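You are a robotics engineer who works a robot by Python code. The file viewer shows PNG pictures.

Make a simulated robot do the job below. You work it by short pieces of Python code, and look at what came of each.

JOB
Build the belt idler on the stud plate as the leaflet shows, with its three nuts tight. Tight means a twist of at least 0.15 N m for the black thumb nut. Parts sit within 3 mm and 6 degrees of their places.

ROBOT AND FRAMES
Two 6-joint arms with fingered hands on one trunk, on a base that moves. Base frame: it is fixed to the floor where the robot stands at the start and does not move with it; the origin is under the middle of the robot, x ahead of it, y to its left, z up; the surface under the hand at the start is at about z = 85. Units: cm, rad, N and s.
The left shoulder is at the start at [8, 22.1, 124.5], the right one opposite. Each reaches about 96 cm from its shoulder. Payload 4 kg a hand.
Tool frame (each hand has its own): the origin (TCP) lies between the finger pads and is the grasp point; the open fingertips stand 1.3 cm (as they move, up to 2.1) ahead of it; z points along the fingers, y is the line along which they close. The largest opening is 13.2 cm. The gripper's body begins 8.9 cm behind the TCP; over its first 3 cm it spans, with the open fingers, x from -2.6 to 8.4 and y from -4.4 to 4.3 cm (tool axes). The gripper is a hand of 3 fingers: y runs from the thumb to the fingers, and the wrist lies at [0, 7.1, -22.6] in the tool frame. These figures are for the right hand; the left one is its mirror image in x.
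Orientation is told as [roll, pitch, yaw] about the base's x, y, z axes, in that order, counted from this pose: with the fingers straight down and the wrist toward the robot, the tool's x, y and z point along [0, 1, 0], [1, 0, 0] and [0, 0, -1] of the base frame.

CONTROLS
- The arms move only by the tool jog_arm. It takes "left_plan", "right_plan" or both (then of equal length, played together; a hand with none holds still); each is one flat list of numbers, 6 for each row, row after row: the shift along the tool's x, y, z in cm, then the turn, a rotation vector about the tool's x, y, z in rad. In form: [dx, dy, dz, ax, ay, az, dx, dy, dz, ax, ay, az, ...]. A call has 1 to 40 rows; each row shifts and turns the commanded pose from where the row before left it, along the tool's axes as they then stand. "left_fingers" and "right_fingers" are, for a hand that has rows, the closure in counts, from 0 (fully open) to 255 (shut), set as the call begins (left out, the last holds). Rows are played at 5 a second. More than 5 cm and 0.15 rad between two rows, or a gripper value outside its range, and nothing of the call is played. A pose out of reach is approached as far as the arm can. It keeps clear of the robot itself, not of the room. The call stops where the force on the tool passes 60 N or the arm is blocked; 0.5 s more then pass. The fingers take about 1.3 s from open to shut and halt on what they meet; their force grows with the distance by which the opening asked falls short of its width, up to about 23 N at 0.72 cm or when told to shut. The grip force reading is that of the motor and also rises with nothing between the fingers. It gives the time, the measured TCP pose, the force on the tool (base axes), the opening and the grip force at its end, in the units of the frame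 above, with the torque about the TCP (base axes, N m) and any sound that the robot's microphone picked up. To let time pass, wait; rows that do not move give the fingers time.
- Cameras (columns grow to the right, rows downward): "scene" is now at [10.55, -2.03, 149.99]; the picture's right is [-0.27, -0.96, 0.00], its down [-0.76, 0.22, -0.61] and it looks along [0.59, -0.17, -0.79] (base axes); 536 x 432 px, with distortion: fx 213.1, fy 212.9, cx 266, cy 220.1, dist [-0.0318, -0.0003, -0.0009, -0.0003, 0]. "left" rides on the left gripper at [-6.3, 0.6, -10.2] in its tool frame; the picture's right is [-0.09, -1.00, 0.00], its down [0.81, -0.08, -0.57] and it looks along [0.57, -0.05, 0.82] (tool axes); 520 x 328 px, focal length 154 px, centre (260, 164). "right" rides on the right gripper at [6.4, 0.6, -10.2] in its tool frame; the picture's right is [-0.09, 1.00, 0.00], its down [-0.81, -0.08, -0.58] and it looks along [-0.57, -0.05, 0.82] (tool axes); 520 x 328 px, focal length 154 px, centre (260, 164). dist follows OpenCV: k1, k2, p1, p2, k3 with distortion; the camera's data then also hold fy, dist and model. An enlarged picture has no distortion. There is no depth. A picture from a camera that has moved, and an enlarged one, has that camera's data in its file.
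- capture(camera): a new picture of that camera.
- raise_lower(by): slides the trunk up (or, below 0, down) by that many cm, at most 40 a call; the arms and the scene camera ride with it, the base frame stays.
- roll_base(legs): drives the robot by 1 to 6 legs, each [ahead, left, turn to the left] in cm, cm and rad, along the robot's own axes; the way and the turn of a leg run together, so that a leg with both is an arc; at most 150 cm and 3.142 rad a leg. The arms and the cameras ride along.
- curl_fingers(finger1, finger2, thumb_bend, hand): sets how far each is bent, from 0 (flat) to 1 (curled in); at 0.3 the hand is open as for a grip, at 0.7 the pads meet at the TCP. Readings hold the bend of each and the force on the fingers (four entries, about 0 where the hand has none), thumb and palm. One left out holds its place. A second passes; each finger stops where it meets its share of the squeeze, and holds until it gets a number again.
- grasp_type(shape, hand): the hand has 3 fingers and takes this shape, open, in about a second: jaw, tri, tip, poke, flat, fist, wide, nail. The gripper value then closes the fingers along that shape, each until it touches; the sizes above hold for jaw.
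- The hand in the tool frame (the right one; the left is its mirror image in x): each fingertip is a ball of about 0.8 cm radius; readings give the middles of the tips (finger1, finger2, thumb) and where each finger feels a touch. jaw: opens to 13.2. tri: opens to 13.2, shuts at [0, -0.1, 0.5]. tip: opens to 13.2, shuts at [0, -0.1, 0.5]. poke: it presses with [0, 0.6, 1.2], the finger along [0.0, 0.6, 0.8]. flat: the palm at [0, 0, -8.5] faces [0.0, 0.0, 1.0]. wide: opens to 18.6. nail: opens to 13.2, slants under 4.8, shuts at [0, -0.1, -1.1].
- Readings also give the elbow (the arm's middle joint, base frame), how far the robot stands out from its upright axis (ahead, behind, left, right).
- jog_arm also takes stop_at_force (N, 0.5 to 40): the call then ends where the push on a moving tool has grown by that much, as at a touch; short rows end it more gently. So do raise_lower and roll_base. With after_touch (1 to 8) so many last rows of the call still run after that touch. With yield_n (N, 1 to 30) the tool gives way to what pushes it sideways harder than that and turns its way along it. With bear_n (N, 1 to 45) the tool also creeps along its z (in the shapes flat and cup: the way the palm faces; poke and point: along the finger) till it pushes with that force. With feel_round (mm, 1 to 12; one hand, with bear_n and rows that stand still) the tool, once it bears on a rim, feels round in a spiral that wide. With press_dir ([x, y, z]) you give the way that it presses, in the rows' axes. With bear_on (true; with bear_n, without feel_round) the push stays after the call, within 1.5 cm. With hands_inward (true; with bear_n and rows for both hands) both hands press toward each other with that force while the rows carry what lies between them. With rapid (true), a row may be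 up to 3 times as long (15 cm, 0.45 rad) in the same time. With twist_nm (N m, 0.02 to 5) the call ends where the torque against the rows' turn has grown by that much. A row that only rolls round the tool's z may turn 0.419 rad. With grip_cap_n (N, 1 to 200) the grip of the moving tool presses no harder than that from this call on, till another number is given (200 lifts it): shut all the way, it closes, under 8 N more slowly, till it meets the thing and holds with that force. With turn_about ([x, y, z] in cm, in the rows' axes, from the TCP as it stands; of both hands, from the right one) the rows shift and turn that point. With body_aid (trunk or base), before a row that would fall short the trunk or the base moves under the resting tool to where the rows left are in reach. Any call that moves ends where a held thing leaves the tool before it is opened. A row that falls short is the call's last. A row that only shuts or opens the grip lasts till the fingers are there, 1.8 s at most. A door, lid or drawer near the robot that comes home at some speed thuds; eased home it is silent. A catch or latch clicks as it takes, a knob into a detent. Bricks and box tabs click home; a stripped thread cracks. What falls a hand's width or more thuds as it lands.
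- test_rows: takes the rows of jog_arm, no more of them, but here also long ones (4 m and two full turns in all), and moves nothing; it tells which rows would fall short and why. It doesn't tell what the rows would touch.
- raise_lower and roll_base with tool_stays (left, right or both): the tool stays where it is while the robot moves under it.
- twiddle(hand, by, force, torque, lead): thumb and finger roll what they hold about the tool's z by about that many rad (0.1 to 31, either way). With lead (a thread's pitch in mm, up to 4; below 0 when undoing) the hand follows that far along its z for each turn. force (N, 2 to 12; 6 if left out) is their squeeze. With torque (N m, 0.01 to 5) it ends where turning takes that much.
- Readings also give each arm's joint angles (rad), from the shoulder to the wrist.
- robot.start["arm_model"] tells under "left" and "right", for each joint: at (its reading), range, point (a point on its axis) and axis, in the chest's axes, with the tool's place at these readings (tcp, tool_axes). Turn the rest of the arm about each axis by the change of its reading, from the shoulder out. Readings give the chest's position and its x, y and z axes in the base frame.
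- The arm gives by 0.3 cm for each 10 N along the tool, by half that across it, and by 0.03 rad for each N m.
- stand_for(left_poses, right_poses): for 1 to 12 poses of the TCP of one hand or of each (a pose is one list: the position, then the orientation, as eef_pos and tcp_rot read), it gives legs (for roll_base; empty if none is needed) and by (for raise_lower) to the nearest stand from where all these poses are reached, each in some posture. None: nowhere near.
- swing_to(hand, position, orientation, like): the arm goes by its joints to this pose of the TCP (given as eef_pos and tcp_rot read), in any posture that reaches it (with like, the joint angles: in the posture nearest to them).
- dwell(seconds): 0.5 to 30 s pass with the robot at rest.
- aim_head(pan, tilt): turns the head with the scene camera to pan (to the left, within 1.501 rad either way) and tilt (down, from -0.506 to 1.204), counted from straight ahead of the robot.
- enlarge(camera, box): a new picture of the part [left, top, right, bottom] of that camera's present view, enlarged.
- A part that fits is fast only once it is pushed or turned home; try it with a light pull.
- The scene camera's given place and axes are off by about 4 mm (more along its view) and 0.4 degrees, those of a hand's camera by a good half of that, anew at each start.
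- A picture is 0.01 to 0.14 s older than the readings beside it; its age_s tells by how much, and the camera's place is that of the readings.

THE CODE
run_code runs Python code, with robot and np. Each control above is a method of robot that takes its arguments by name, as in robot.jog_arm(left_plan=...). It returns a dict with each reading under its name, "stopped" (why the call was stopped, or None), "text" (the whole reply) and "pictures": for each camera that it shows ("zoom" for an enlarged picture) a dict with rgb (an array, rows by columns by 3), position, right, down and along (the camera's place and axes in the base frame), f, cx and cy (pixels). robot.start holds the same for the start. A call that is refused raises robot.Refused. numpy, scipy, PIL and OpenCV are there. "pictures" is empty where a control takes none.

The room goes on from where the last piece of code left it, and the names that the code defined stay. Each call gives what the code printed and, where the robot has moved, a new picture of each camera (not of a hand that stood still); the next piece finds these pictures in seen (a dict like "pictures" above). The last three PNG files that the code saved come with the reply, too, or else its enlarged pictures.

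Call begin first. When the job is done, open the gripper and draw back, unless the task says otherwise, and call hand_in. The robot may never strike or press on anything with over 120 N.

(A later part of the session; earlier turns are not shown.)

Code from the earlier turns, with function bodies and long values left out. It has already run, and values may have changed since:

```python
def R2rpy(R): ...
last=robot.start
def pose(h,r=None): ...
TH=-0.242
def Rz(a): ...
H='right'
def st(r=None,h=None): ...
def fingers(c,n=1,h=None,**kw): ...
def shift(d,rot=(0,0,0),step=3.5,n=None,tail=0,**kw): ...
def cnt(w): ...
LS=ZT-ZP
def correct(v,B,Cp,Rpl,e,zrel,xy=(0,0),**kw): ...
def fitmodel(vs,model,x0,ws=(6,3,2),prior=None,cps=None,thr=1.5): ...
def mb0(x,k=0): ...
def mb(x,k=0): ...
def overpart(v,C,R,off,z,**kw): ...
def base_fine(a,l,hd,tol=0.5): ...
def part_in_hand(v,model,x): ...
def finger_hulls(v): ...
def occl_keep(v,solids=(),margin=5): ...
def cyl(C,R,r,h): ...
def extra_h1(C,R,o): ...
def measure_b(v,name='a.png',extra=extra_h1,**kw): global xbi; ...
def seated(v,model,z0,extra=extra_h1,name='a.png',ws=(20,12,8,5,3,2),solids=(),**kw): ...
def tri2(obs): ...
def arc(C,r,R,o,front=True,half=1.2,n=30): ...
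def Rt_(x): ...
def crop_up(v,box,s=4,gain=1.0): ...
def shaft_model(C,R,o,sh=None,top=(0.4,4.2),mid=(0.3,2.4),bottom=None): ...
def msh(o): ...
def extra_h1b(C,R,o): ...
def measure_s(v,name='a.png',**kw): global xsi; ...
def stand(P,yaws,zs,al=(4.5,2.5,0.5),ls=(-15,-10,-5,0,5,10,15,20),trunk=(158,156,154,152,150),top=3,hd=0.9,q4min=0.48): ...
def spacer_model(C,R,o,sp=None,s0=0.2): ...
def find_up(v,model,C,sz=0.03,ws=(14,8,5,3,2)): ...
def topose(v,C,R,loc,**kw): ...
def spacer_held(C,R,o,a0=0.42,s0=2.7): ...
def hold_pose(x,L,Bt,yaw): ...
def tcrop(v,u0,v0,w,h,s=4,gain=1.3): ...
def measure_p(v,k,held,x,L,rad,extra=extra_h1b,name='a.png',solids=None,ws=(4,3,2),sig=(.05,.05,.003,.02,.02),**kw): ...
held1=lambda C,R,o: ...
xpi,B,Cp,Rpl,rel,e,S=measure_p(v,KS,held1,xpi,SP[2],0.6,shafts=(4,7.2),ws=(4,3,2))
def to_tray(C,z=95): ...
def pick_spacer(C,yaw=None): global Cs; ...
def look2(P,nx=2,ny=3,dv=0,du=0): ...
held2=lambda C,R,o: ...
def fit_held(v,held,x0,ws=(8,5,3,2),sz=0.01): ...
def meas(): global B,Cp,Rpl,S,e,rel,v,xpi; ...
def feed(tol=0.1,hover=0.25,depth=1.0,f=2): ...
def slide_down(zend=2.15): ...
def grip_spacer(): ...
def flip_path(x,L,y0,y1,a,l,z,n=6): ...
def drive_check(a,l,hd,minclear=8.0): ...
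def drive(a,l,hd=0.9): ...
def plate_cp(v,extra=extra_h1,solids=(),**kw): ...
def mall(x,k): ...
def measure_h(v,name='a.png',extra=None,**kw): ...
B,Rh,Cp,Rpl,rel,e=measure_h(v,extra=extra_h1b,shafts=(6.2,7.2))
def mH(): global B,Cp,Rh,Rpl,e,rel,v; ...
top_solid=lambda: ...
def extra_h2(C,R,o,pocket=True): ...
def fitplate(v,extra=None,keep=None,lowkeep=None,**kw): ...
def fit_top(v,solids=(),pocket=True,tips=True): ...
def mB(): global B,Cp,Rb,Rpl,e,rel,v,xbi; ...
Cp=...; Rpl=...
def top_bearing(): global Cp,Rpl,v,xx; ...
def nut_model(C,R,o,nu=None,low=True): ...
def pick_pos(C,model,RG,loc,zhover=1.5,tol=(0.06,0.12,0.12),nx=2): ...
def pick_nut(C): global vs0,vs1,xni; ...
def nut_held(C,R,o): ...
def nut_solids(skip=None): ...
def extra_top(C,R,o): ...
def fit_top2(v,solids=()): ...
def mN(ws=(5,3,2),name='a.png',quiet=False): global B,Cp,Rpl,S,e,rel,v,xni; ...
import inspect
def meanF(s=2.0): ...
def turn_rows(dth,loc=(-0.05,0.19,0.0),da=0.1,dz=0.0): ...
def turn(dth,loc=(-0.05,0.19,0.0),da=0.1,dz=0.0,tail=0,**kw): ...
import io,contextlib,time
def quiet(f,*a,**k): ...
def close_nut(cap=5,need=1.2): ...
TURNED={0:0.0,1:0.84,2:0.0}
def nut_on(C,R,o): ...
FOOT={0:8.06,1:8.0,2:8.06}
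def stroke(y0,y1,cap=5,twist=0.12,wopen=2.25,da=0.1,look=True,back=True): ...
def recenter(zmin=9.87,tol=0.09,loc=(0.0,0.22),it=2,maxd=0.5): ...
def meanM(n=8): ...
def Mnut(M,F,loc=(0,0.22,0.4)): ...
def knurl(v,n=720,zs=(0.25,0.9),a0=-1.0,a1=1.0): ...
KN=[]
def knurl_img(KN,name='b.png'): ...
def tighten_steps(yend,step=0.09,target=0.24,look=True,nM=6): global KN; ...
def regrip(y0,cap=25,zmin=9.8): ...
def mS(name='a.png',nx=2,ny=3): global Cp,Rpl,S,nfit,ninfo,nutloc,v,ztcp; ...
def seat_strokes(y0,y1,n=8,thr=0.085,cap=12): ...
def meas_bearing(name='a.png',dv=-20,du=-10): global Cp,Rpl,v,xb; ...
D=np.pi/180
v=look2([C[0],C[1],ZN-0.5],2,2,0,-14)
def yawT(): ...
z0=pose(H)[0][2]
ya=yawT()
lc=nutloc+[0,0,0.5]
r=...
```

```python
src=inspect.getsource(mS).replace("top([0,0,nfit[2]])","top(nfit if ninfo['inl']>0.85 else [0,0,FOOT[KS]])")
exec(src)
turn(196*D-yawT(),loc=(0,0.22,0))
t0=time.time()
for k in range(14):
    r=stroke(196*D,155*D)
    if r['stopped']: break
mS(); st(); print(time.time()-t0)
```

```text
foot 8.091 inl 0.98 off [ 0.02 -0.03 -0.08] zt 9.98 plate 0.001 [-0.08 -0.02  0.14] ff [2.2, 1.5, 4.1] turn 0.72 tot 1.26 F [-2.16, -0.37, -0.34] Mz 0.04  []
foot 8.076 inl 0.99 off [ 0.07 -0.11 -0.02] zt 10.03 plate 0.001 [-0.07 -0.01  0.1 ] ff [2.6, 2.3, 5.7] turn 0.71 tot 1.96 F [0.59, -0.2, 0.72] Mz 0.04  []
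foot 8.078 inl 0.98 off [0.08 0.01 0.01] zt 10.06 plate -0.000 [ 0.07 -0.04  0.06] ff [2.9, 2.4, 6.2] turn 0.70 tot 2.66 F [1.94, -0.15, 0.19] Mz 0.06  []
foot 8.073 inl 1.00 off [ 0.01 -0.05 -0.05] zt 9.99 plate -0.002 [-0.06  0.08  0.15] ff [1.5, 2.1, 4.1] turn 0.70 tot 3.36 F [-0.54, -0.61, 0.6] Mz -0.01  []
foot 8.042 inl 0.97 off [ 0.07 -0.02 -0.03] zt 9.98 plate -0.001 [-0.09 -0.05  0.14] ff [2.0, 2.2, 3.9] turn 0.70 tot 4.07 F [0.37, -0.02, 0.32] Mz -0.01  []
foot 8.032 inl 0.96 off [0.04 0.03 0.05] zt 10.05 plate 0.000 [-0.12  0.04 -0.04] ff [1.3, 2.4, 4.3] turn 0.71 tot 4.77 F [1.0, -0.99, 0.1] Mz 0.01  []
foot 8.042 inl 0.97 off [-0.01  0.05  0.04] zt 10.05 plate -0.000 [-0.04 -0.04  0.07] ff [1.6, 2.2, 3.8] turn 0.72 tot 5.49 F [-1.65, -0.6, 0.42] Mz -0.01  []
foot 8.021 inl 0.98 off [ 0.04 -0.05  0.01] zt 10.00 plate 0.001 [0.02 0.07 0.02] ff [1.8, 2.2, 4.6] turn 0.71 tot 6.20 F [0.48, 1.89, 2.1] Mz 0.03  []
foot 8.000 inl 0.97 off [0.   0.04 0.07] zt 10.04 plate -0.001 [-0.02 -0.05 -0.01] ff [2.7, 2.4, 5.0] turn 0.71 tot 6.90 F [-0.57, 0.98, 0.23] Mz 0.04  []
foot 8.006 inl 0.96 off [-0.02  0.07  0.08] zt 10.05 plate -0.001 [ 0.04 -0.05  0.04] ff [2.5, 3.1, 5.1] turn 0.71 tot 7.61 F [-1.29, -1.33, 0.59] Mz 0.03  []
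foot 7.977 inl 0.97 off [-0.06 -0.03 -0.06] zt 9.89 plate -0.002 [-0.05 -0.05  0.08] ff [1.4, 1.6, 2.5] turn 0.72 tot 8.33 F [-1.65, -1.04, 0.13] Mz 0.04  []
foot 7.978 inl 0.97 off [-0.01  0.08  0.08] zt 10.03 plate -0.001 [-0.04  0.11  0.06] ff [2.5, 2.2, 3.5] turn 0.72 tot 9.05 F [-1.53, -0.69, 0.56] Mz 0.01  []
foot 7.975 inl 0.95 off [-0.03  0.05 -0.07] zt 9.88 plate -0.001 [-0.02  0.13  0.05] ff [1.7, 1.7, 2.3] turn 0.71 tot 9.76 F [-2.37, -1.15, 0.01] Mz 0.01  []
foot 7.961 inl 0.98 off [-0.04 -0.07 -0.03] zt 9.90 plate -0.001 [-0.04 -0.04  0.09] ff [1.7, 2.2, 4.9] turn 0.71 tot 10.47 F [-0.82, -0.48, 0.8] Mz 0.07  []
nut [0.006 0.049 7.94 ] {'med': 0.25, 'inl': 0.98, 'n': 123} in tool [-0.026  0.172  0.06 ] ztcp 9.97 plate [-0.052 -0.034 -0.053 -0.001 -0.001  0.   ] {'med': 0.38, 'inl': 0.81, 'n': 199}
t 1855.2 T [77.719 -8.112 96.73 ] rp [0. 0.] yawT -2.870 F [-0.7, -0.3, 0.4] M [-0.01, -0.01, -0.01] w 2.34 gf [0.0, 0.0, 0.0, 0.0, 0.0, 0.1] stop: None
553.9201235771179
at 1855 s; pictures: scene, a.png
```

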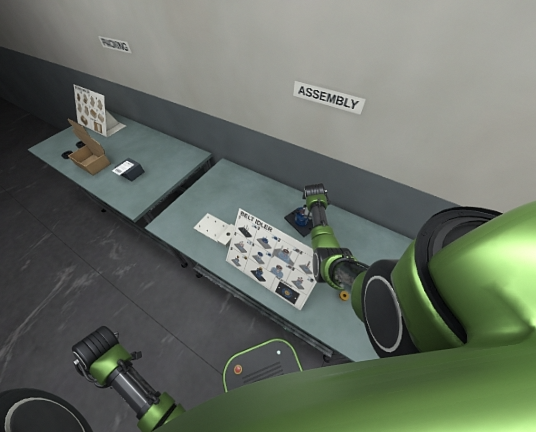

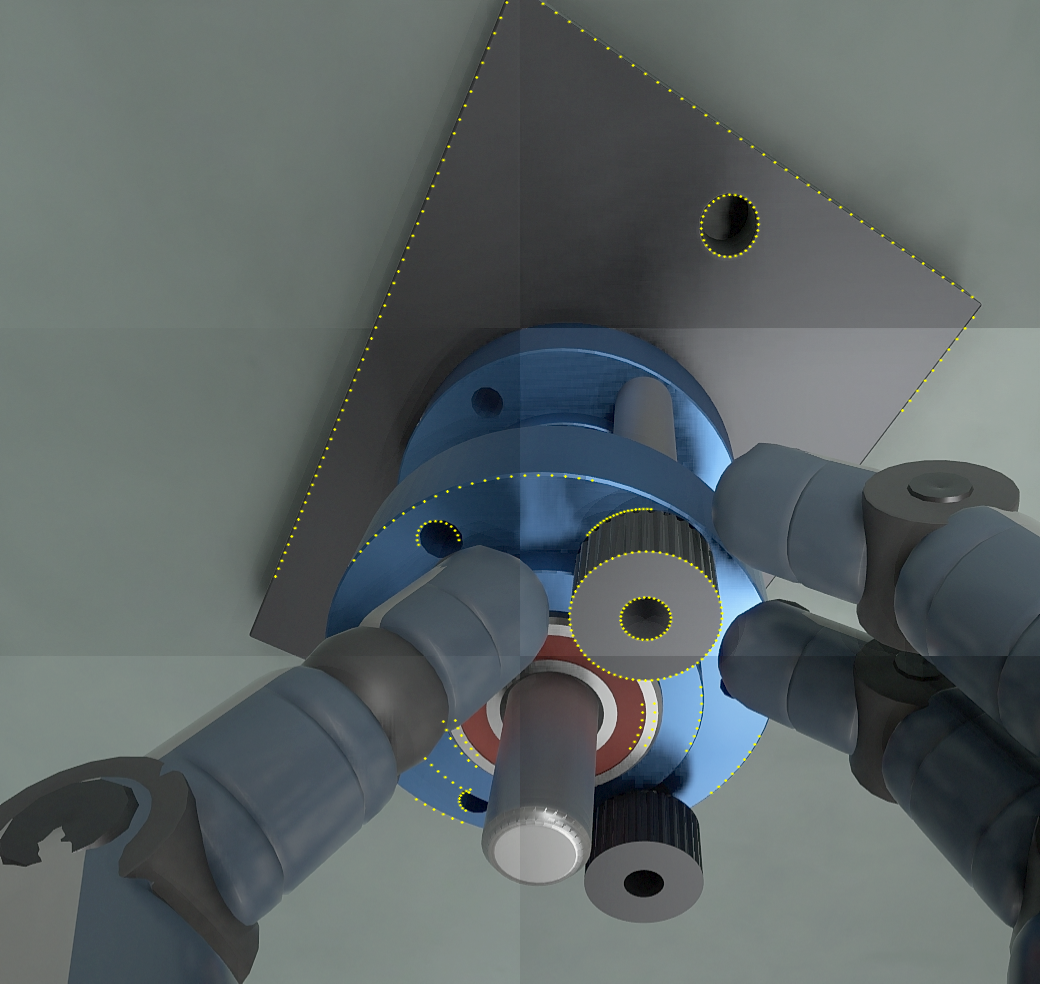

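```python
t0=time.time()
for k in range(19):
    r=stroke(196*D,155*D)
    if r['stopped']: break
mS(); st(); print(time.time()-t0)
```

```text
foot 7.935 inl 0.98 off [-0.02 -0.05  0.05] zt 9.96 plate 0.000 [-0.05 -0.03 -0.06] ff [2.1, 1.9, 4.2] turn 0.71 tot 11.17 F [-1.07, -1.3, 0.38] Mz -0.01  []
foot 7.936 inl 0.98 off [-0.05  0.03  0.02] zt 9.92 plate -0.001 [ 0.03  0.05 -0.01] ff [1.5, 1.9, 3.1] turn 0.70 tot 11.87 F [-1.44, -0.15, 0.21] Mz -0.02  []
foot 7.929 inl 0.98 off [ 0.04 -0.01  0.01] zt 9.91 plate -0.001 [-0.05 -0.08  0.11] ff [1.7, 2.3, 3.5] turn 0.71 tot 12.59 F [-0.96, -0.94, 0.2] Mz 0.05  []
foot 7.928 inl 0.98 off [ 0.06  0.01 -0.02] zt 9.88 plate 0.000 [-0.1  -0.04  0.  ] ff [3.2, 2.0, 5.7] turn 0.72 tot 13.31 F [1.29, 0.07, 0.11] Mz 0.02  []
foot 7.917 inl 0.98 off [ 0.02 -0.   -0.02] zt 9.87 plate 0.001 [-0.1  -0.1   0.04] ff [2.9, 3.0, 6.4] turn 0.71 tot 14.02 F [-1.18, -1.35, 0.54] Mz 0.03  []
foot 7.900 inl 0.98 off [ 0.   -0.09 -0.02] zt 9.85 plate 0.001 [ 0.01 -0.02  0.01] ff [1.8, 2.9, 6.5] turn 0.71 tot 14.73 F [-0.08, -0.53, 0.22] Mz 0.04  []
foot 7.887 inl 0.98 off [ 0.08 -0.03  0.07] zt 9.94 plate 0.002 [-0.03  0.03  0.  ] ff [2.9, 1.9, 5.1] turn 0.72 tot 15.44 F [-1.36, 0.76, -0.16] Mz 0.02  []
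foot 7.885 inl 0.99 off [0.03 0.02 0.01] zt 9.88 plate -0.001 [-0.08 -0.01  0.1 ] ff [2.8, 2.3, 4.5] turn 0.71 tot 16.15 F [-1.62, -0.51, 1.44] Mz 0.03  []
foot 7.874 inl 0.98 off [-0.05  0.    0.01] zt 9.88 plate -0.001 [-0.13  0.04  0.  ] ff [1.5, 2.7, 3.5] turn 0.72 tot 16.86 F [-1.13, -0.4, 0.06] Mz 0.0  []
foot 7.873 inl 0.97 off [0.06 0.08 0.01] zt 9.88 plate 0.002 [-0.02 -0.15  0.01] ff [2.0, 1.8, 3.3] turn 0.71 tot 17.57 F [2.16, 0.16, 0.2] Mz 0.04  []
foot 7.853 inl 0.97 off [ 0.04 -0.    0.03] zt 9.90 plate -0.000 [-0.06 -0.04  0.01] ff [2.0, 3.1, 5.5] turn 0.72 tot 18.29 F [-1.93, 0.53, 0.36] Mz 0.0  []
foot 7.813 inl 0.94 off [0.05 0.05 0.  ] zt 9.87 plate 0.003 [ 0.03 -0.16  0.05] ff [2.2, 2.2, 5.4] turn 0.71 tot 19.00 F [1.42, -2.35, -0.09] Mz 0.04  []
foot 7.845 inl 0.98 off [-0.02 -0.05  0.01] zt 9.88 plate -0.001 [-0.01 -0.06  0.05] ff [1.3, 1.5, 3.6] turn 0.70 tot 19.70 F [-0.88, -0.72, -1.89] Mz 0.02  []
foot 7.822 inl 0.97 off [ 0.01 -0.03  0.02] zt 9.89 plate -0.001 [-0.01  0.1  -0.01] ff [1.3, 2.4, 5.3] turn 0.71 tot 20.41 F [0.64, -1.26, 0.98] Mz 0.04  []
foot 7.821 inl 0.95 off [ 0.05 -0.06  0.01] zt 9.88 plate -0.000 [0.01 0.04 0.08] ff [2.1, 1.9, 4.7] turn 0.71 tot 21.12 F [1.48, 0.84, 0.32] Mz 0.02  []
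foot 7.819 inl 0.95 off [0.03 0.07 0.01] zt 9.88 plate -0.000 [-0.03 -0.14  0.07] ff [3.1, 3.2, 5.8] turn 0.71 tot 21.83 F [-1.13, -1.45, 0.34] Mz 0.03  []
foot 7.783 inl 0.98 off [ 0.01  0.07 -0.02] zt 9.85 plate -0.001 [-0.13 -0.09 -0.05] ff [1.3, 1.7, 2.5] turn 0.72 tot 22.55 F [-0.86, -2.07, 0.12] Mz 0.06  []
foot 7.786 inl 0.98 off [-0.03  0.03  0.  ] zt 9.87 plate 0.001 [-0.06 -0.01  0.04] ff [1.4, 2.3, 3.3] turn 0.72 tot 23.26 F [-1.35, -0.9, 0.0] Mz 0.02  []
foot 7.759 inl 0.96 off [ 0.01 -0.05 -0.01] zt 9.86 plate -0.000 [-0.04  0.06  0.06] ff [1.9, 1.6, 5.2] turn 0.71 tot 23.97 F [0.37, -1.14, 0.15] Mz 0.01  []
nut [0.022 0.021 7.769] {'med': 0.21, 'inl': 0.97, 'n': 121} in tool [0.094 0.182 0.159] ztcp 9.90 plate [-0.06   0.112 -0.01  -0.     0.    -0.001] {'med': 0.39, 'inl': 0.8, 'n': 210}
t 2003.9 T [77.763 -7.956 96.73 ] rp [-0.002 -0.001] yawT -2.861 F [-0.5, 0.3, 0.3] M [0.02, 0.01, 0.0] w 2.08 gf [0.0, 0.1, 0.1, 0.1, 0.1, 0.0] stop: None
720.2452783584595
at 2004 s; pictures: scene, a.png
```

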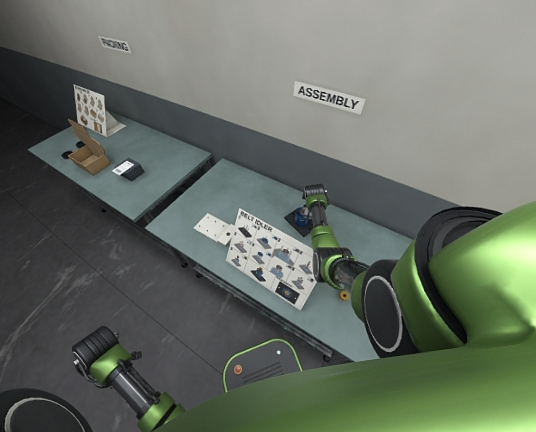

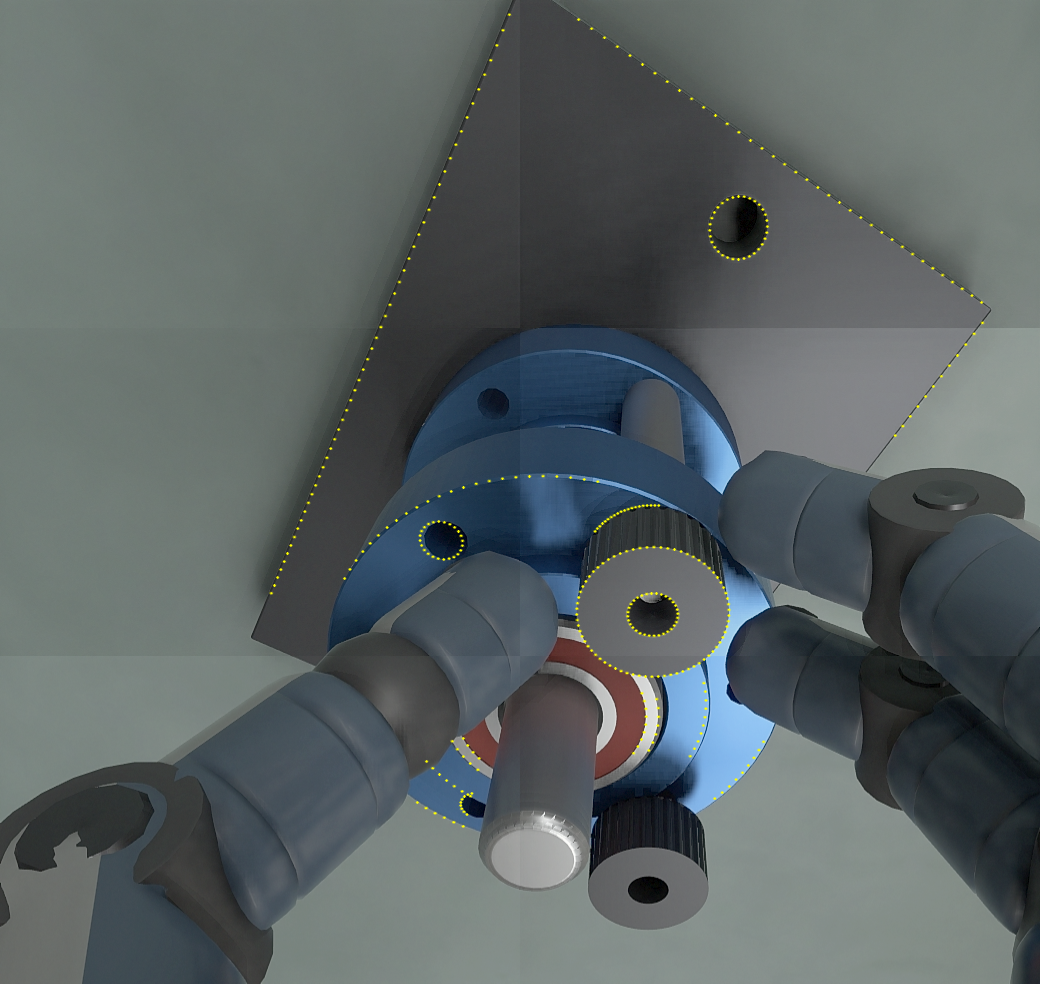

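```python
t0=time.time()
m=seat_strokes(196*D,156*D,12); mS(); st(); print(time.time()-t0)
```

```text
foot 7.753 inl 0.98 off [-0.07 -0.02 -0.01] zt 9.86 plate -0.002 [ 0.06 -0.03  0.12] ff [3.9, 5.0, 8.5] turn 0.70 tot 24.67 F [-1.09, -1.41, -0.42] Mz 0.05  []
   twist 0.004
foot 7.735 inl 0.98 off [-0.05 -0.05 -0.02] zt 9.85 plate 0.000 [-0.07  0.01 -0.06] ff [3.5, 5.4, 8.9] turn 0.69 tot 25.36 F [-1.9, -0.9, -0.17] Mz 0.02  []
   twist 0.019
foot 7.695 inl 0.98 off [ 0.09 -0.08 -0.05] zt 9.82 plate 0.002 [-0.06 -0.04  0.12] ff [3.4, 2.8, 6.1] turn 0.69 tot 26.04 F [-1.61, 0.66, -0.16] Mz 0.04  []
   twist 0.017
foot 7.748 inl 0.97 off [0.03 0.06 0.08] zt 9.95 plate -0.001 [-0.02  0.02  0.07] ff [5.3, 5.2, 9.9] turn 0.69 tot 26.73 F [-2.26, -1.45, 0.24] Mz 0.03  []
   twist 0.025
foot 7.724 inl 0.93 off [ 0.03  0.04 -0.01] zt 9.86 plate -0.004 [-0.07  0.02 -0.04] ff [4.2, 4.1, 7.4] turn 0.69 tot 27.43 F [-1.69, -0.63, -0.02] Mz 0.06  []
   twist 0.058
foot 7.662 inl 0.96 off [-0.   -0.    0.02] zt 9.89 plate 0.003 [-0.07 -0.01  0.08] ff [6.2, 6.8, 11.3] turn 0.70 tot 28.12 F [2.35, 0.02, 0.85] Mz 0.07  []
   twist 0.043
foot 7.644 inl 0.97 off [ 0.07 -0.03 -0.07] zt 9.80 plate 0.004 [-0.02  0.02  0.17] ff [3.8, 4.6, 8.3] turn 0.70 tot 28.82 F [0.19, -0.16, 0.19] Mz 0.19  []
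   twist 0.116
nut [-0.082  0.026  7.616] {'med': 0.28, 'inl': 0.92, 'n': 112} in tool [0.139 0.27  0.162] ztcp 9.75 plate [ 0.047 -0.083  0.101 -0.001 -0.001  0.   ] {'med': 0.34, 'inl': 0.81, 'n': 145}
t 2082.1 T [78.009 -8.205 96.62 ] rp [0.013 0.001] yawT 2.721 F [-0.4, 0.4, -0.7] M [0.0, 0.02, 0.1] w 1.07 gf [8.5, 5.8, 0.1, 0.1, 10.6, 0.0] stop: None
370.7509913444519
at 2082 s; pictures: scene, right, a.png
```

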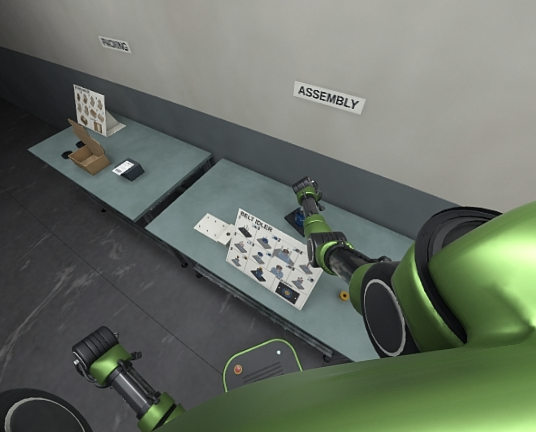

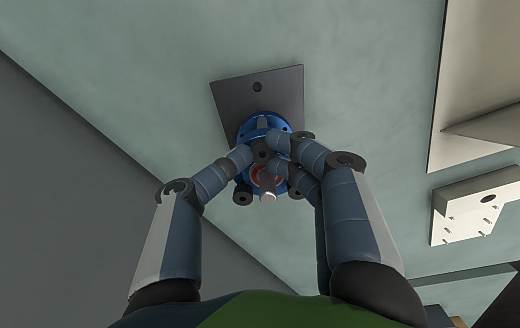

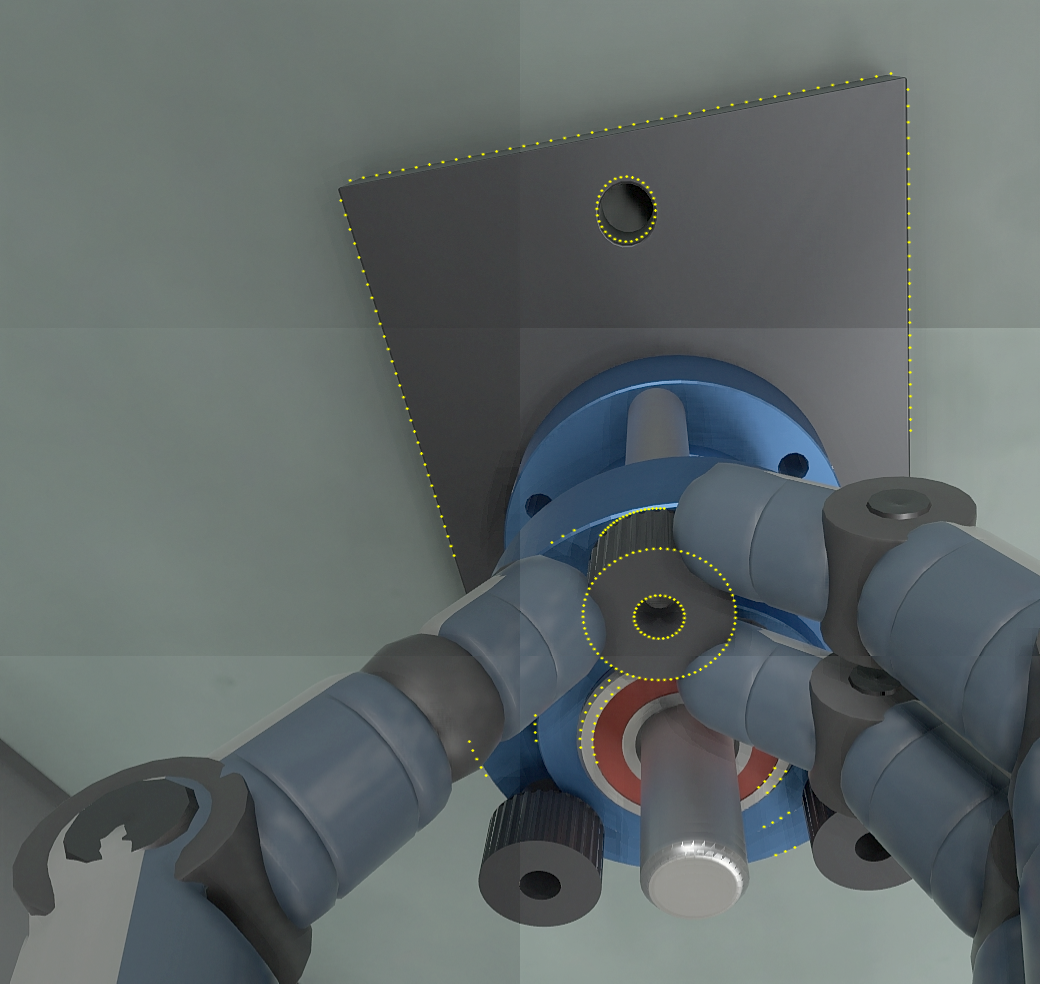

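```python
def regrip(y0,cap=25,zmin=9.83,loc=(0.05,0.26)):
    fingers(cnt(2.25)); turn(y0-yawT(),loc=(0,0.22,0),da=0.14,stop_at_force=4)
    print(recenter(zmin=zmin,tol=0.07,loc=loc,it=3))
    r=close_nut(cap,need=5); M,s,F=meanM(4); print('closed',M,F,'%.3f'%Mnut(M,F),last['right_finger forces'],last['right_finger_force'])
t0=time.time()
regrip(195*D)
m=tighten_steps(157*D,step=0.135,target=0.22); print(m,time.time()-t0)
```

```text
(array([0.024, 0.001, 0.005]), np.float64(9.835267134467195))
closed [ 0.003  0.033 -0.007] [ 2.343  1.04  -0.06 ] -0.005 [13.4, 13.2, 0.0, 0.0, 23.0, 0.1] 22.4
yaw 3.276 F [ 2.2  1.4 -0. ] Mnut 0.100 [15.3, 10.5, 23.4] plate -0.003 foot 7.634 loc [0.1  0.3  0.13]
yaw 3.141 F [ 2.4  1.5 -0.1] Mnut 0.096 [16.0, 10.3, 23.9] plate -0.003 foot 7.643 loc [0.1  0.27 0.12]
yaw 3.006 F [ 1.2  3.9 -0.1] Mnut 0.122 [16.1, 11.6, 23.1] plate -0.002 foot 7.628 loc [0.11 0.28 0.11]
yaw 2.870 F [1.2 2.9 0.1] Mnut 0.083 [16.5, 11.8, 22.6] plate 0.001 foot 7.620 loc [0.11 0.28 0.09]
yaw 2.736 F [ 2.4  2.3 -0. ] Mnut 0.074 [16.0, 11.3, 22.8] plate -0.001 foot 7.625 loc [0.09 0.27 0.16]
0.07383361568679206 231.64740133285522
at 2115 s; pictures: scene, b.png
```

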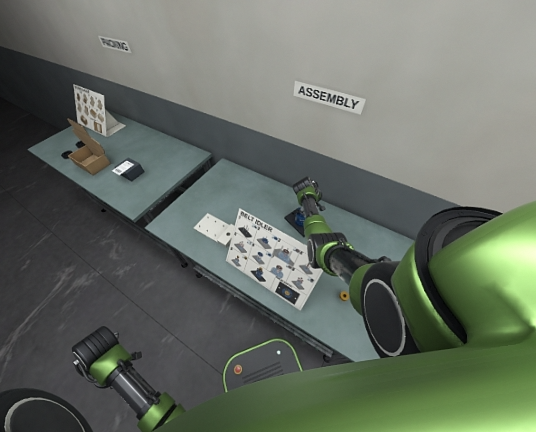

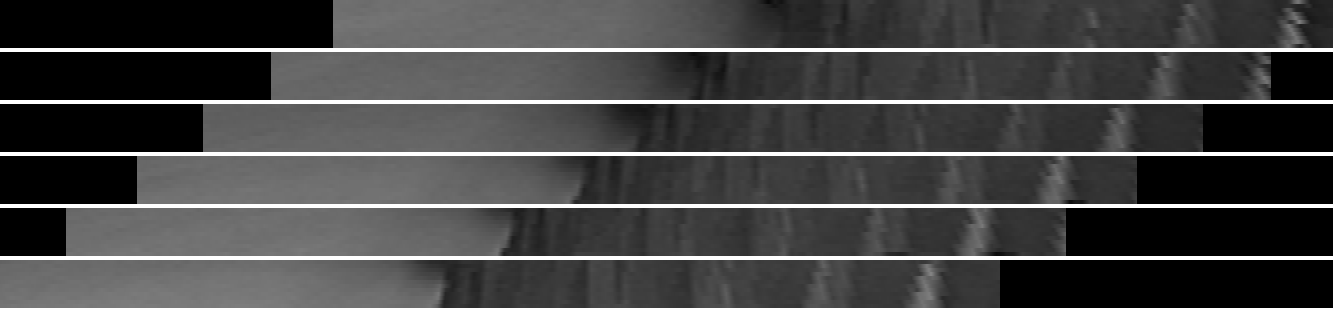

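```python
print([k for k in last.keys()]); print(last['right_touch'],last['right_fingertips']); print(meanM(10))
def tighten_steps(yend,step=0.09,target=0.24,look=True,nM=6):
    global KN
    KN=[]
    if look: quiet(mS,name=None); KN.append((yawT(),)+knurl(v))
    while yawT()-yend>0.03:
        r=turn(-min(step,yawT()-yend),loc=(0,0.22,0),da=0.03,twist_nm=0.25)
        extra=[l for l in r['text'].split('\n') if not l.startswith(('left_','right_','time','trunk','robot x','stands','chest','head'))]
        M,s,F=meanM(nM); m=Mnut(M,F); s=''
        if look: quiet(mS,name=None); KN.append((yawT(),)+knurl(v)); s='foot %.3f zt %.2f loc %s'%(nfit[2],ztcp,nutloc.round(2))
        ff=last['right_finger forces']
        print('yaw %.3f'%yawT(),'F',F.round(1),'M0',r['right_moment'][2],'Mnut %.3f'%m,[ff[0],ff[1],ff[4]],s,last['right_touch'],extra)
        if m>target or r['stopped']: break
    if look: knurl_img(KN)
    return m
regrip(195*D,zmin=9.88)
m=tighten_steps(160*D,step=0.125,target=0.22); mS()
```

```text
['stopped', 'text', 'time', 'left_eef_pos', 'left_tcp_rot', 'left_wrist_force', 'left_mean force', 'left_moment', 'left_gripper_width', 'left_finger_force', 'left_shape', 'left_bend', 'left_finger forces', 'left_fingertips', 'left_joint angles', 'left_elbow', 'right_eef_pos', 'right_tcp_rot', 'right_wrist_force', 'right_mean force', 'right_moment', 'right_gripper_width', 'right_finger_force', 'right_shape', 'right_bend', 'right_finger forces', 'right_fingertips', 'right_touch', 'right_joint angles', 'right_elbow', 'trunk travel left (down, up)', 'robot x, y, heading', 'stands out', 'chest position', 'chest axes', 'head pan, tilt', 'pictures']
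[[0.86, 0.85, 0.41], [-0.7, 0.81, 0.55], [0.1, -0.65, 0.35]] [[1.22, 1.19, 0.44], [-1.16, 1.24, 0.44], [-0.01, -1.31, 0.27]]
(array([0.022, 0.006, 0.088]), array([0.021, 0.012, 0.01 ]), array([ 2.245,  2.096, -0.024]))
(array([ 0.07 ,  0.038, -0.064]), np.float64(9.815631117705289))
closed [ 0.01   0.062 -0.012] [0.348 0.607 0.265] -0.011 [12.6, 11.6, 0.0, 0.0, 20.2, 0.1] 22.7
yaw 3.281 F [-1.   0.5 -1.9] M0 0.09 Mnut 0.091 [15.0, 9.8, 19.3] foot 7.624 zt 9.80 loc [0.16 0.33 0.2 ] [[0.79, 0.99, 0.53], [-0.68, 0.85, 0.42], [0.05, -0.62, 0.32]] ["right joints allow a turn about the tool's z of: [1.047, -0.175]"]
yaw 3.158 F [ 1.8  1.2 -2.6] M0 0.1 Mnut 0.105 [15.3, 9.4, 21.7] foot 7.626 zt 9.82 loc [0.14 0.31 0.23] [[0.79, 0.87, 0.38], [-0.66, 0.86, 0.45], [0.08, -0.72, 0.24]] ["right joints allow a turn about the tool's z of: [1.047, -0.349]"]
yaw 3.032 F [ 1.1  1.2 -2.8] M0 0.12 Mnut 0.143 [15.9, 10.8, 21.9] foot 7.627 zt 9.83 loc [0.14 0.31 0.24] [[0.8, 0.89, 0.41], [-0.87, 0.8, 0.52], [0.1, -0.68, 0.27]] ["right joints allow a turn about the tool's z of: [0.873, -0.524]"]
yaw 2.908 F [-1.8  0.1 -4.6] M0 0.15 Mnut 0.142 [18.0, 10.3, 21.0] foot 7.597 zt 9.79 loc [0.17 0.32 0.23] [[0.82, 0.96, 0.39], [-0.79, 0.74, 0.56], [0.07, -0.73, 0.24]] ["right joints allow a turn about the tool's z of: [0.698, -0.524]"]
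yaw 2.796 F [ 1.   0.6 -2.6] M0 0.2 Mnut 0.181 [16.7, 10.4, 21.1] foot 7.610 zt 9.81 loc [0.12 0.3  0.23] [[0.84, 0.95, 0.42], [-0.8, 0.77, 0.51], [0.11, -0.74, 0.33]] ["right joints allow a turn about the tool's z of: [0.698, -0.698]"]
nut [0.004 0.002 7.622] {'med': 0.27, 'inl': 0.9, 'n': 111} in tool [0.131 0.303 0.222] ztcp 9.81 plate [-0.047 -0.085  0.136 -0.    -0.001 -0.002] {'med': 0.34, 'inl': 0.89, 'n': 161}
at 2155 s; pictures: scene, right, b.png, a.png
```

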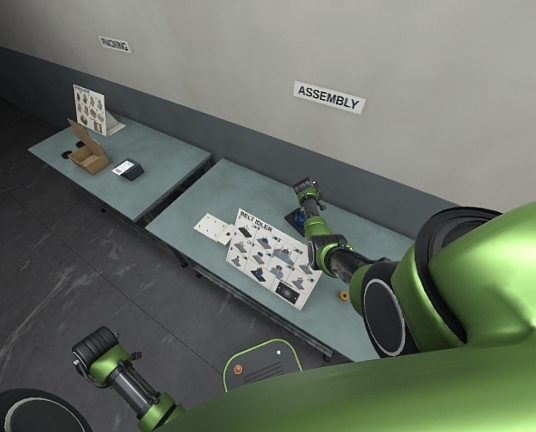

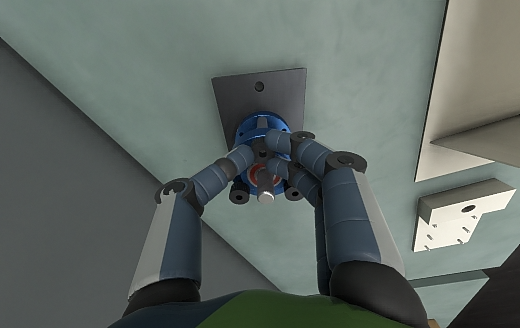

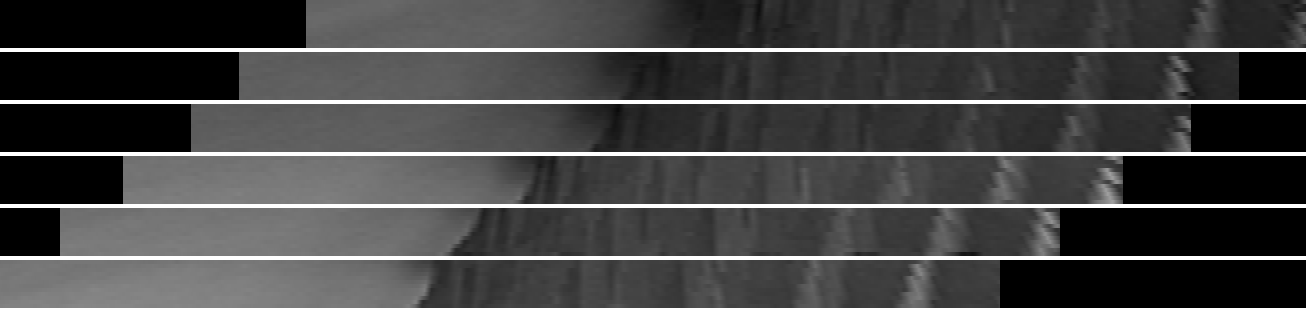

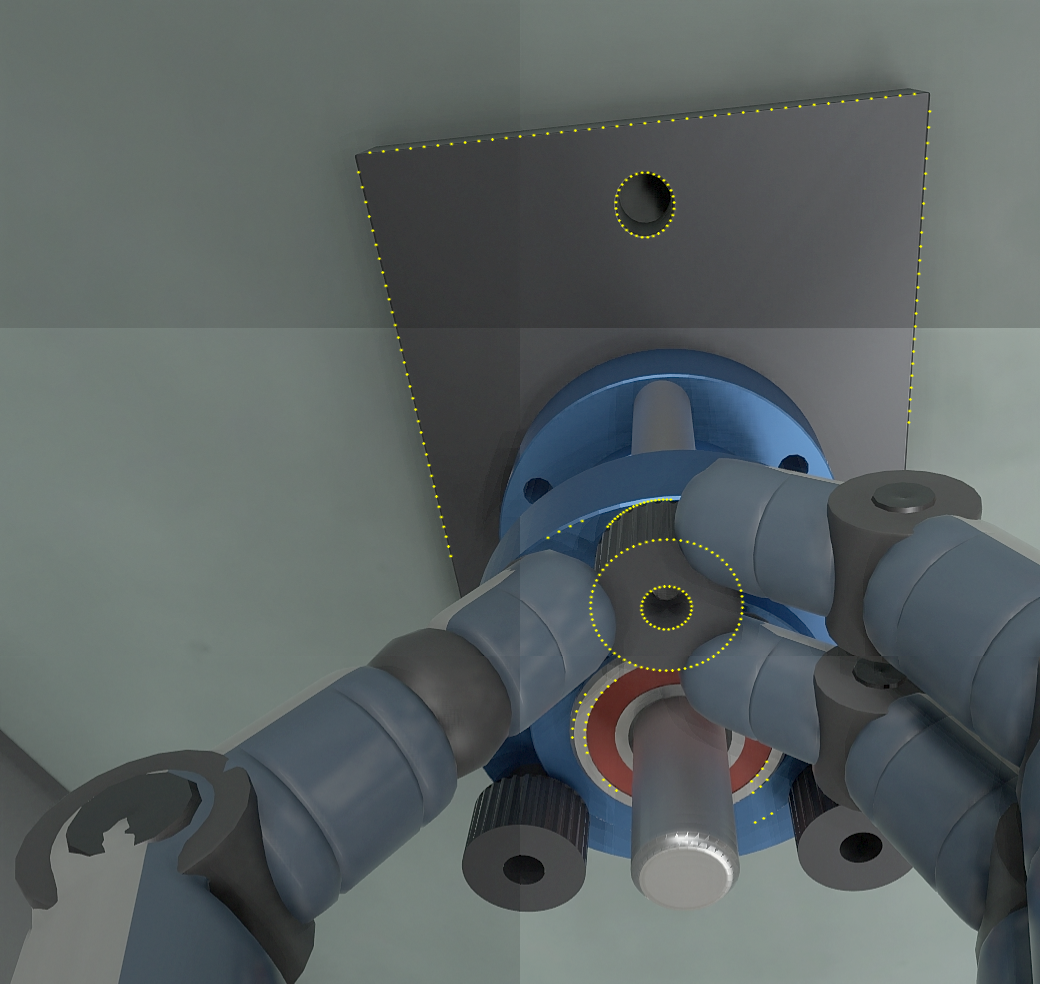

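```python
regrip(195*D,zmin=9.84)
m=tighten_steps(159*D,step=0.105,target=0.215); mS()
```

```text
(array([-0.025, -0.003,  0.053]), np.float64(9.893047400047125))
closed [-0.005  0.025  0.003] [ 0.61   0.94  -0.018] 0.004 [7.6, 7.7, 0.1, 0.0, 14.8, 0.0] 16.1
yaw 3.298 F [ 1.3  0.2 -0.1] M0 0.06 Mnut 0.030 [7.4, 8.5, 14.8] foot 7.654 zt 9.87 loc [-0.01  0.26  0.25] [[0.67, 0.82, 0.37], [-0.8, 0.91, 0.52], [-0.04, -0.65, 0.31]] ["right joints allow a turn about the tool's z of: [1.047, -0.175]"]
yaw 3.194 F [ 0.6 -3.  -0. ] M0 0.08 Mnut 0.084 [11.9, 10.9, 19.5] foot 7.620 zt 9.83 loc [-0.03  0.24  0.24] [[0.73, 0.73, 0.36], [-0.8, 0.89, 0.54], [-0.09, -0.7, 0.3]] ["right joints allow a turn about the tool's z of: [1.047, -0.349]"]
yaw 3.090 F [-0.1 -3.1 -0.1] M0 0.16 Mnut 0.177 [13.2, 12.1, 20.3] foot 7.654 zt 9.84 loc [-0.05  0.23  0.22] [[0.74, 0.72, 0.41], [-0.82, 0.92, 0.54], [-0.02, -0.7, 0.31]] ["right joints allow a turn about the tool's z of: [0.873, -0.349]"]
yaw 2.991 F [-1.1 -1.   0.1] M0 0.12 Mnut 0.120 [12.4, 14.6, 20.2] foot 7.652 zt 9.82 loc [-0.05  0.24  0.2 ] [[0.69, 0.72, 0.35], [-0.78, 0.93, 0.52], [0.01, -0.69, 0.3]] ["right joints allow a turn about the tool's z of: [0.873, -0.524]"]
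yaw 2.883 F [-1.3 -1.1  0.5] M0 0.16 Mnut 0.152 [13.8, 15.2, 20.3] foot 7.642 zt 9.81 loc [-0.05  0.23  0.2 ] [[0.69, 0.66, 0.41], [-0.78, 0.94, 0.56], [0.0, -0.72, 0.24]] ["right joints allow a turn about the tool's z of: [0.698, -0.698]"]
yaw 2.777 F [-1.4 -0.4  0.1] M0 0.14 Mnut 0.111 [13.3, 15.3, 19.9] foot 7.610 zt 9.78 loc [-0.03  0.22  0.2 ] [[0.71, 0.63, 0.4], [-0.82, 0.84, 0.5], [-0.05, -0.69, 0.23]] ["right joints allow a turn about the tool's z of: [0.698, -0.698]"]
nut [-0.068  0.007  7.614] {'med': 0.28, 'inl': 0.87, 'n': 106} in tool [-0.025  0.226  0.197] ztcp 9.78 plate [-0.148 -0.061  0.165 -0.001 -0.001  0.   ] {'med': 0.35, 'inl': 0.83, 'n': 140}
at 2194 s; pictures: scene, b.png, a.png
```

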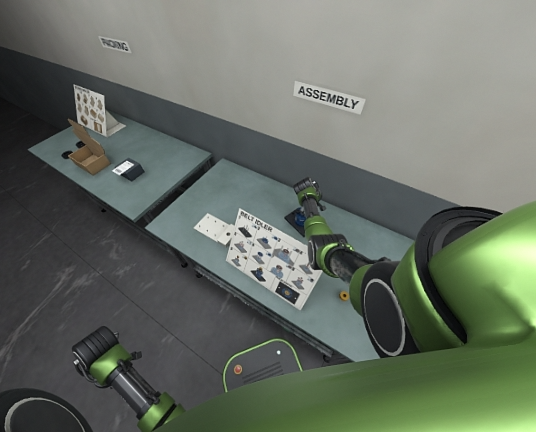

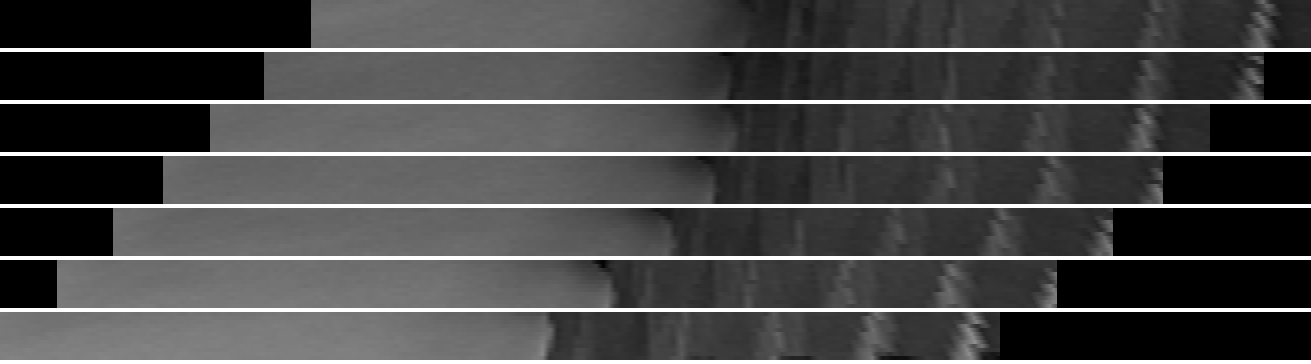

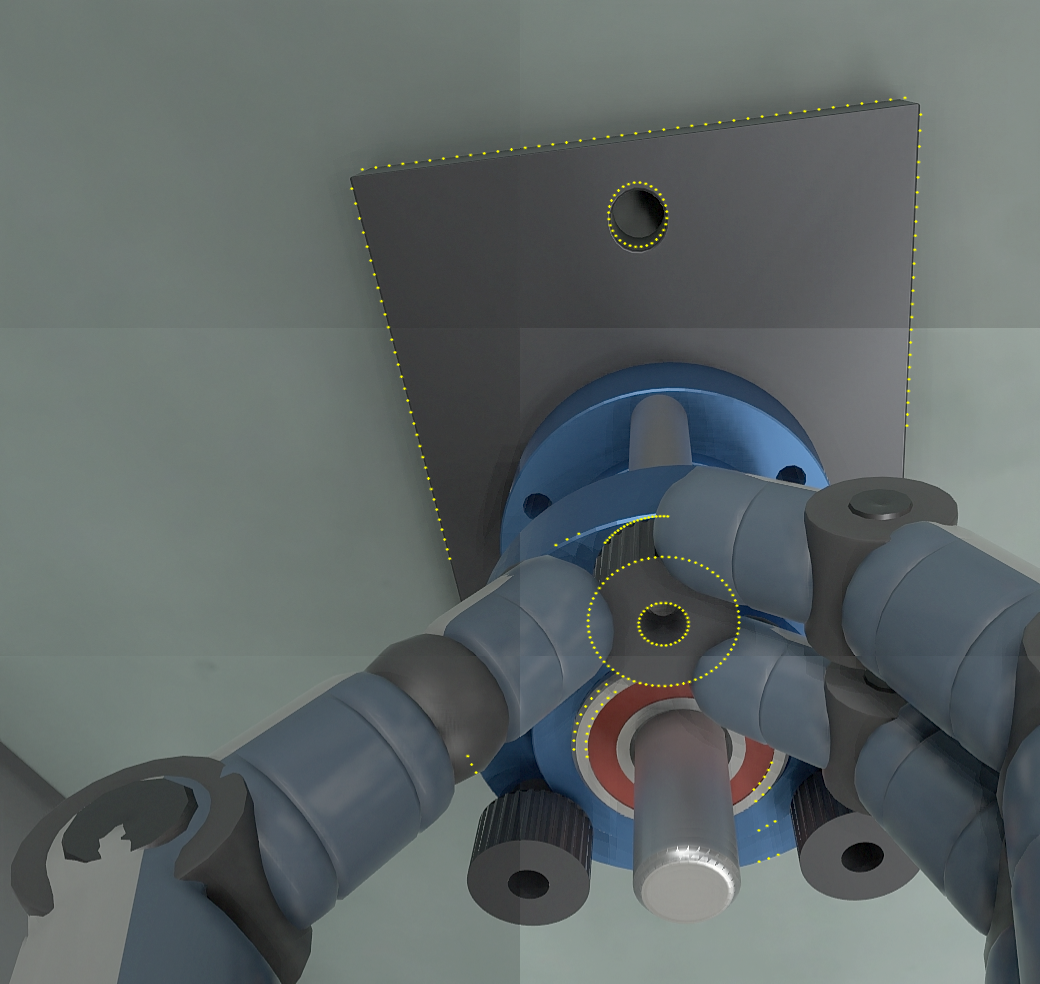

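```python
regrip(190*D,zmin=9.84,loc=(0.1,0.27))
m=tighten_steps(162*D,step=0.05,target=0.215,nM=8); mS()
```

```text
(array([-0.023,  0.008, -0.029]), np.float64(9.810813209275365))
closed [0.007 0.02  0.015] [ 2.263  0.202 -0.258] 0.016 [12.8, 13.3, 0.1, 0.0, 21.7, 0.0] 22.8
yaw 3.269 F [2.3 0.9 0.2] M0 -0.01 Mnut 0.035 [14.0, 12.5, 21.7] foot 7.630 zt 9.66 loc [0.06 0.33 0.07] [[0.68, 0.95, 0.36], [-0.65, 0.96, 0.44], [-0.02, -0.61, 0.35]] ["right joints allow a turn about the tool's z of: [1.047, -0.175]"]
yaw 3.215 F [-1.4 -0.1 -0.1] M0 0.13 Mnut 0.097 [16.8, 11.9, 19.9] foot 7.613 zt 9.67 loc [0.04 0.32 0.09] [[0.66, 1.0, 0.45], [-0.68, 1.04, 0.47], [-0.04, -0.74, 0.38]] ["right joints allow a turn about the tool's z of: [1.047, -0.349]"]
yaw 3.169 F [-1.6  0.5 -0. ] M0 0.13 Mnut 0.109 [17.0, 11.7, 20.2] foot 7.620 zt 9.70 loc [0.06 0.32 0.12] [[0.83, 0.9, 0.4], [-0.67, 0.88, 0.46], [0.06, -0.74, 0.27]] ["right joints allow a turn about the tool's z of: [1.047, -0.349]"]
yaw 3.115 F [-2.8  1.7 -0.1] M0 0.1 Mnut 0.122 [17.1, 11.3, 19.5] foot 7.623 zt 9.70 loc [0.09 0.33 0.11] [[0.85, 0.89, 0.35], [-0.67, 0.94, 0.38], [0.17, -0.66, 0.23]] ["right joints allow a turn about the tool's z of: [0.873, -0.349]"]
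yaw 3.067 F [-2.3  0.7 -0. ] M0 0.14 Mnut 0.159 [17.2, 10.8, 19.6] foot 7.614 zt 9.71 loc [0.11 0.32 0.13] [[0.85, 0.9, 0.38], [-0.79, 0.81, 0.42], [0.06, -0.67, 0.42]] ["right joints allow a turn about the tool's z of: [0.873, -0.349]"]
yaw 3.018 F [ 0.5  3.6 -0. ] M0 0.15 Mnut 0.164 [16.3, 12.0, 21.5] foot 7.631 zt 9.72 loc [0.1  0.32 0.12] [[0.82, 0.89, 0.44], [-0.84, 0.91, 0.38], [0.12, -0.76, 0.42]] ["right joints allow a turn about the tool's z of: [0.873, -0.524]"]
yaw 2.967 F [0.9 3.7 0. ] M0 0.16 Mnut 0.159 [16.3, 11.9, 21.1] foot 7.604 zt 9.68 loc [0.11 0.33 0.1 ] [[0.78, 0.88, 0.34], [-0.79, 0.88, 0.35], [0.16, -0.69, 0.38]] ["right joints allow a turn about the tool's z of: [0.873, -0.524]"]
yaw 2.920 F [1.2 2.4 0. ] M0 0.15 Mnut 0.168 [17.1, 12.6, 21.9] foot 7.605 zt 9.71 loc [0.07 0.35 0.13] [[0.84, 0.93, 0.3], [-0.79, 0.89, 0.5], [0.07, -0.7, 0.39]] ["right joints allow a turn about the tool's z of: [0.698, -0.524]"]
yaw 2.866 F [-0.8 -0.2 -0.2] M0 0.11 Mnut 0.131 [17.3, 13.3, 20.8] foot 7.605 zt 9.68 loc [0.06 0.36 0.11] [[0.79, 0.89, 0.38], [-0.85, 0.83, 0.52], [0.01, -0.57, 0.3]] ["right joints allow a turn about the tool's z of: [0.698, -0.698]"]
yaw 2.832 F [-1.9 -1.3 -0. ] M0 0.07 Mnut 0.104 [16.3, 14.3, 19.7] foot 7.648 zt 9.73 loc [0.03 0.38 0.11] [[0.83, 0.91, 0.43], [-0.9, 0.98, 0.53], [-0.13, -0.59, 0.4]] ["right joints allow a turn about the tool's z of: [0.698, -0.698]"]
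nut [0.027 0.002 7.645] {'med': 0.28, 'inl': 0.93, 'n': 113} in tool [0.033 0.377 0.115] ztcp 9.73 plate [-0.09  -0.128  0.122 -0.    -0.001 -0.002] {'med': 0.42, 'inl': 0.89, 'n': 168}
at 2260 s; pictures: scene, right, b.png, a.png
```

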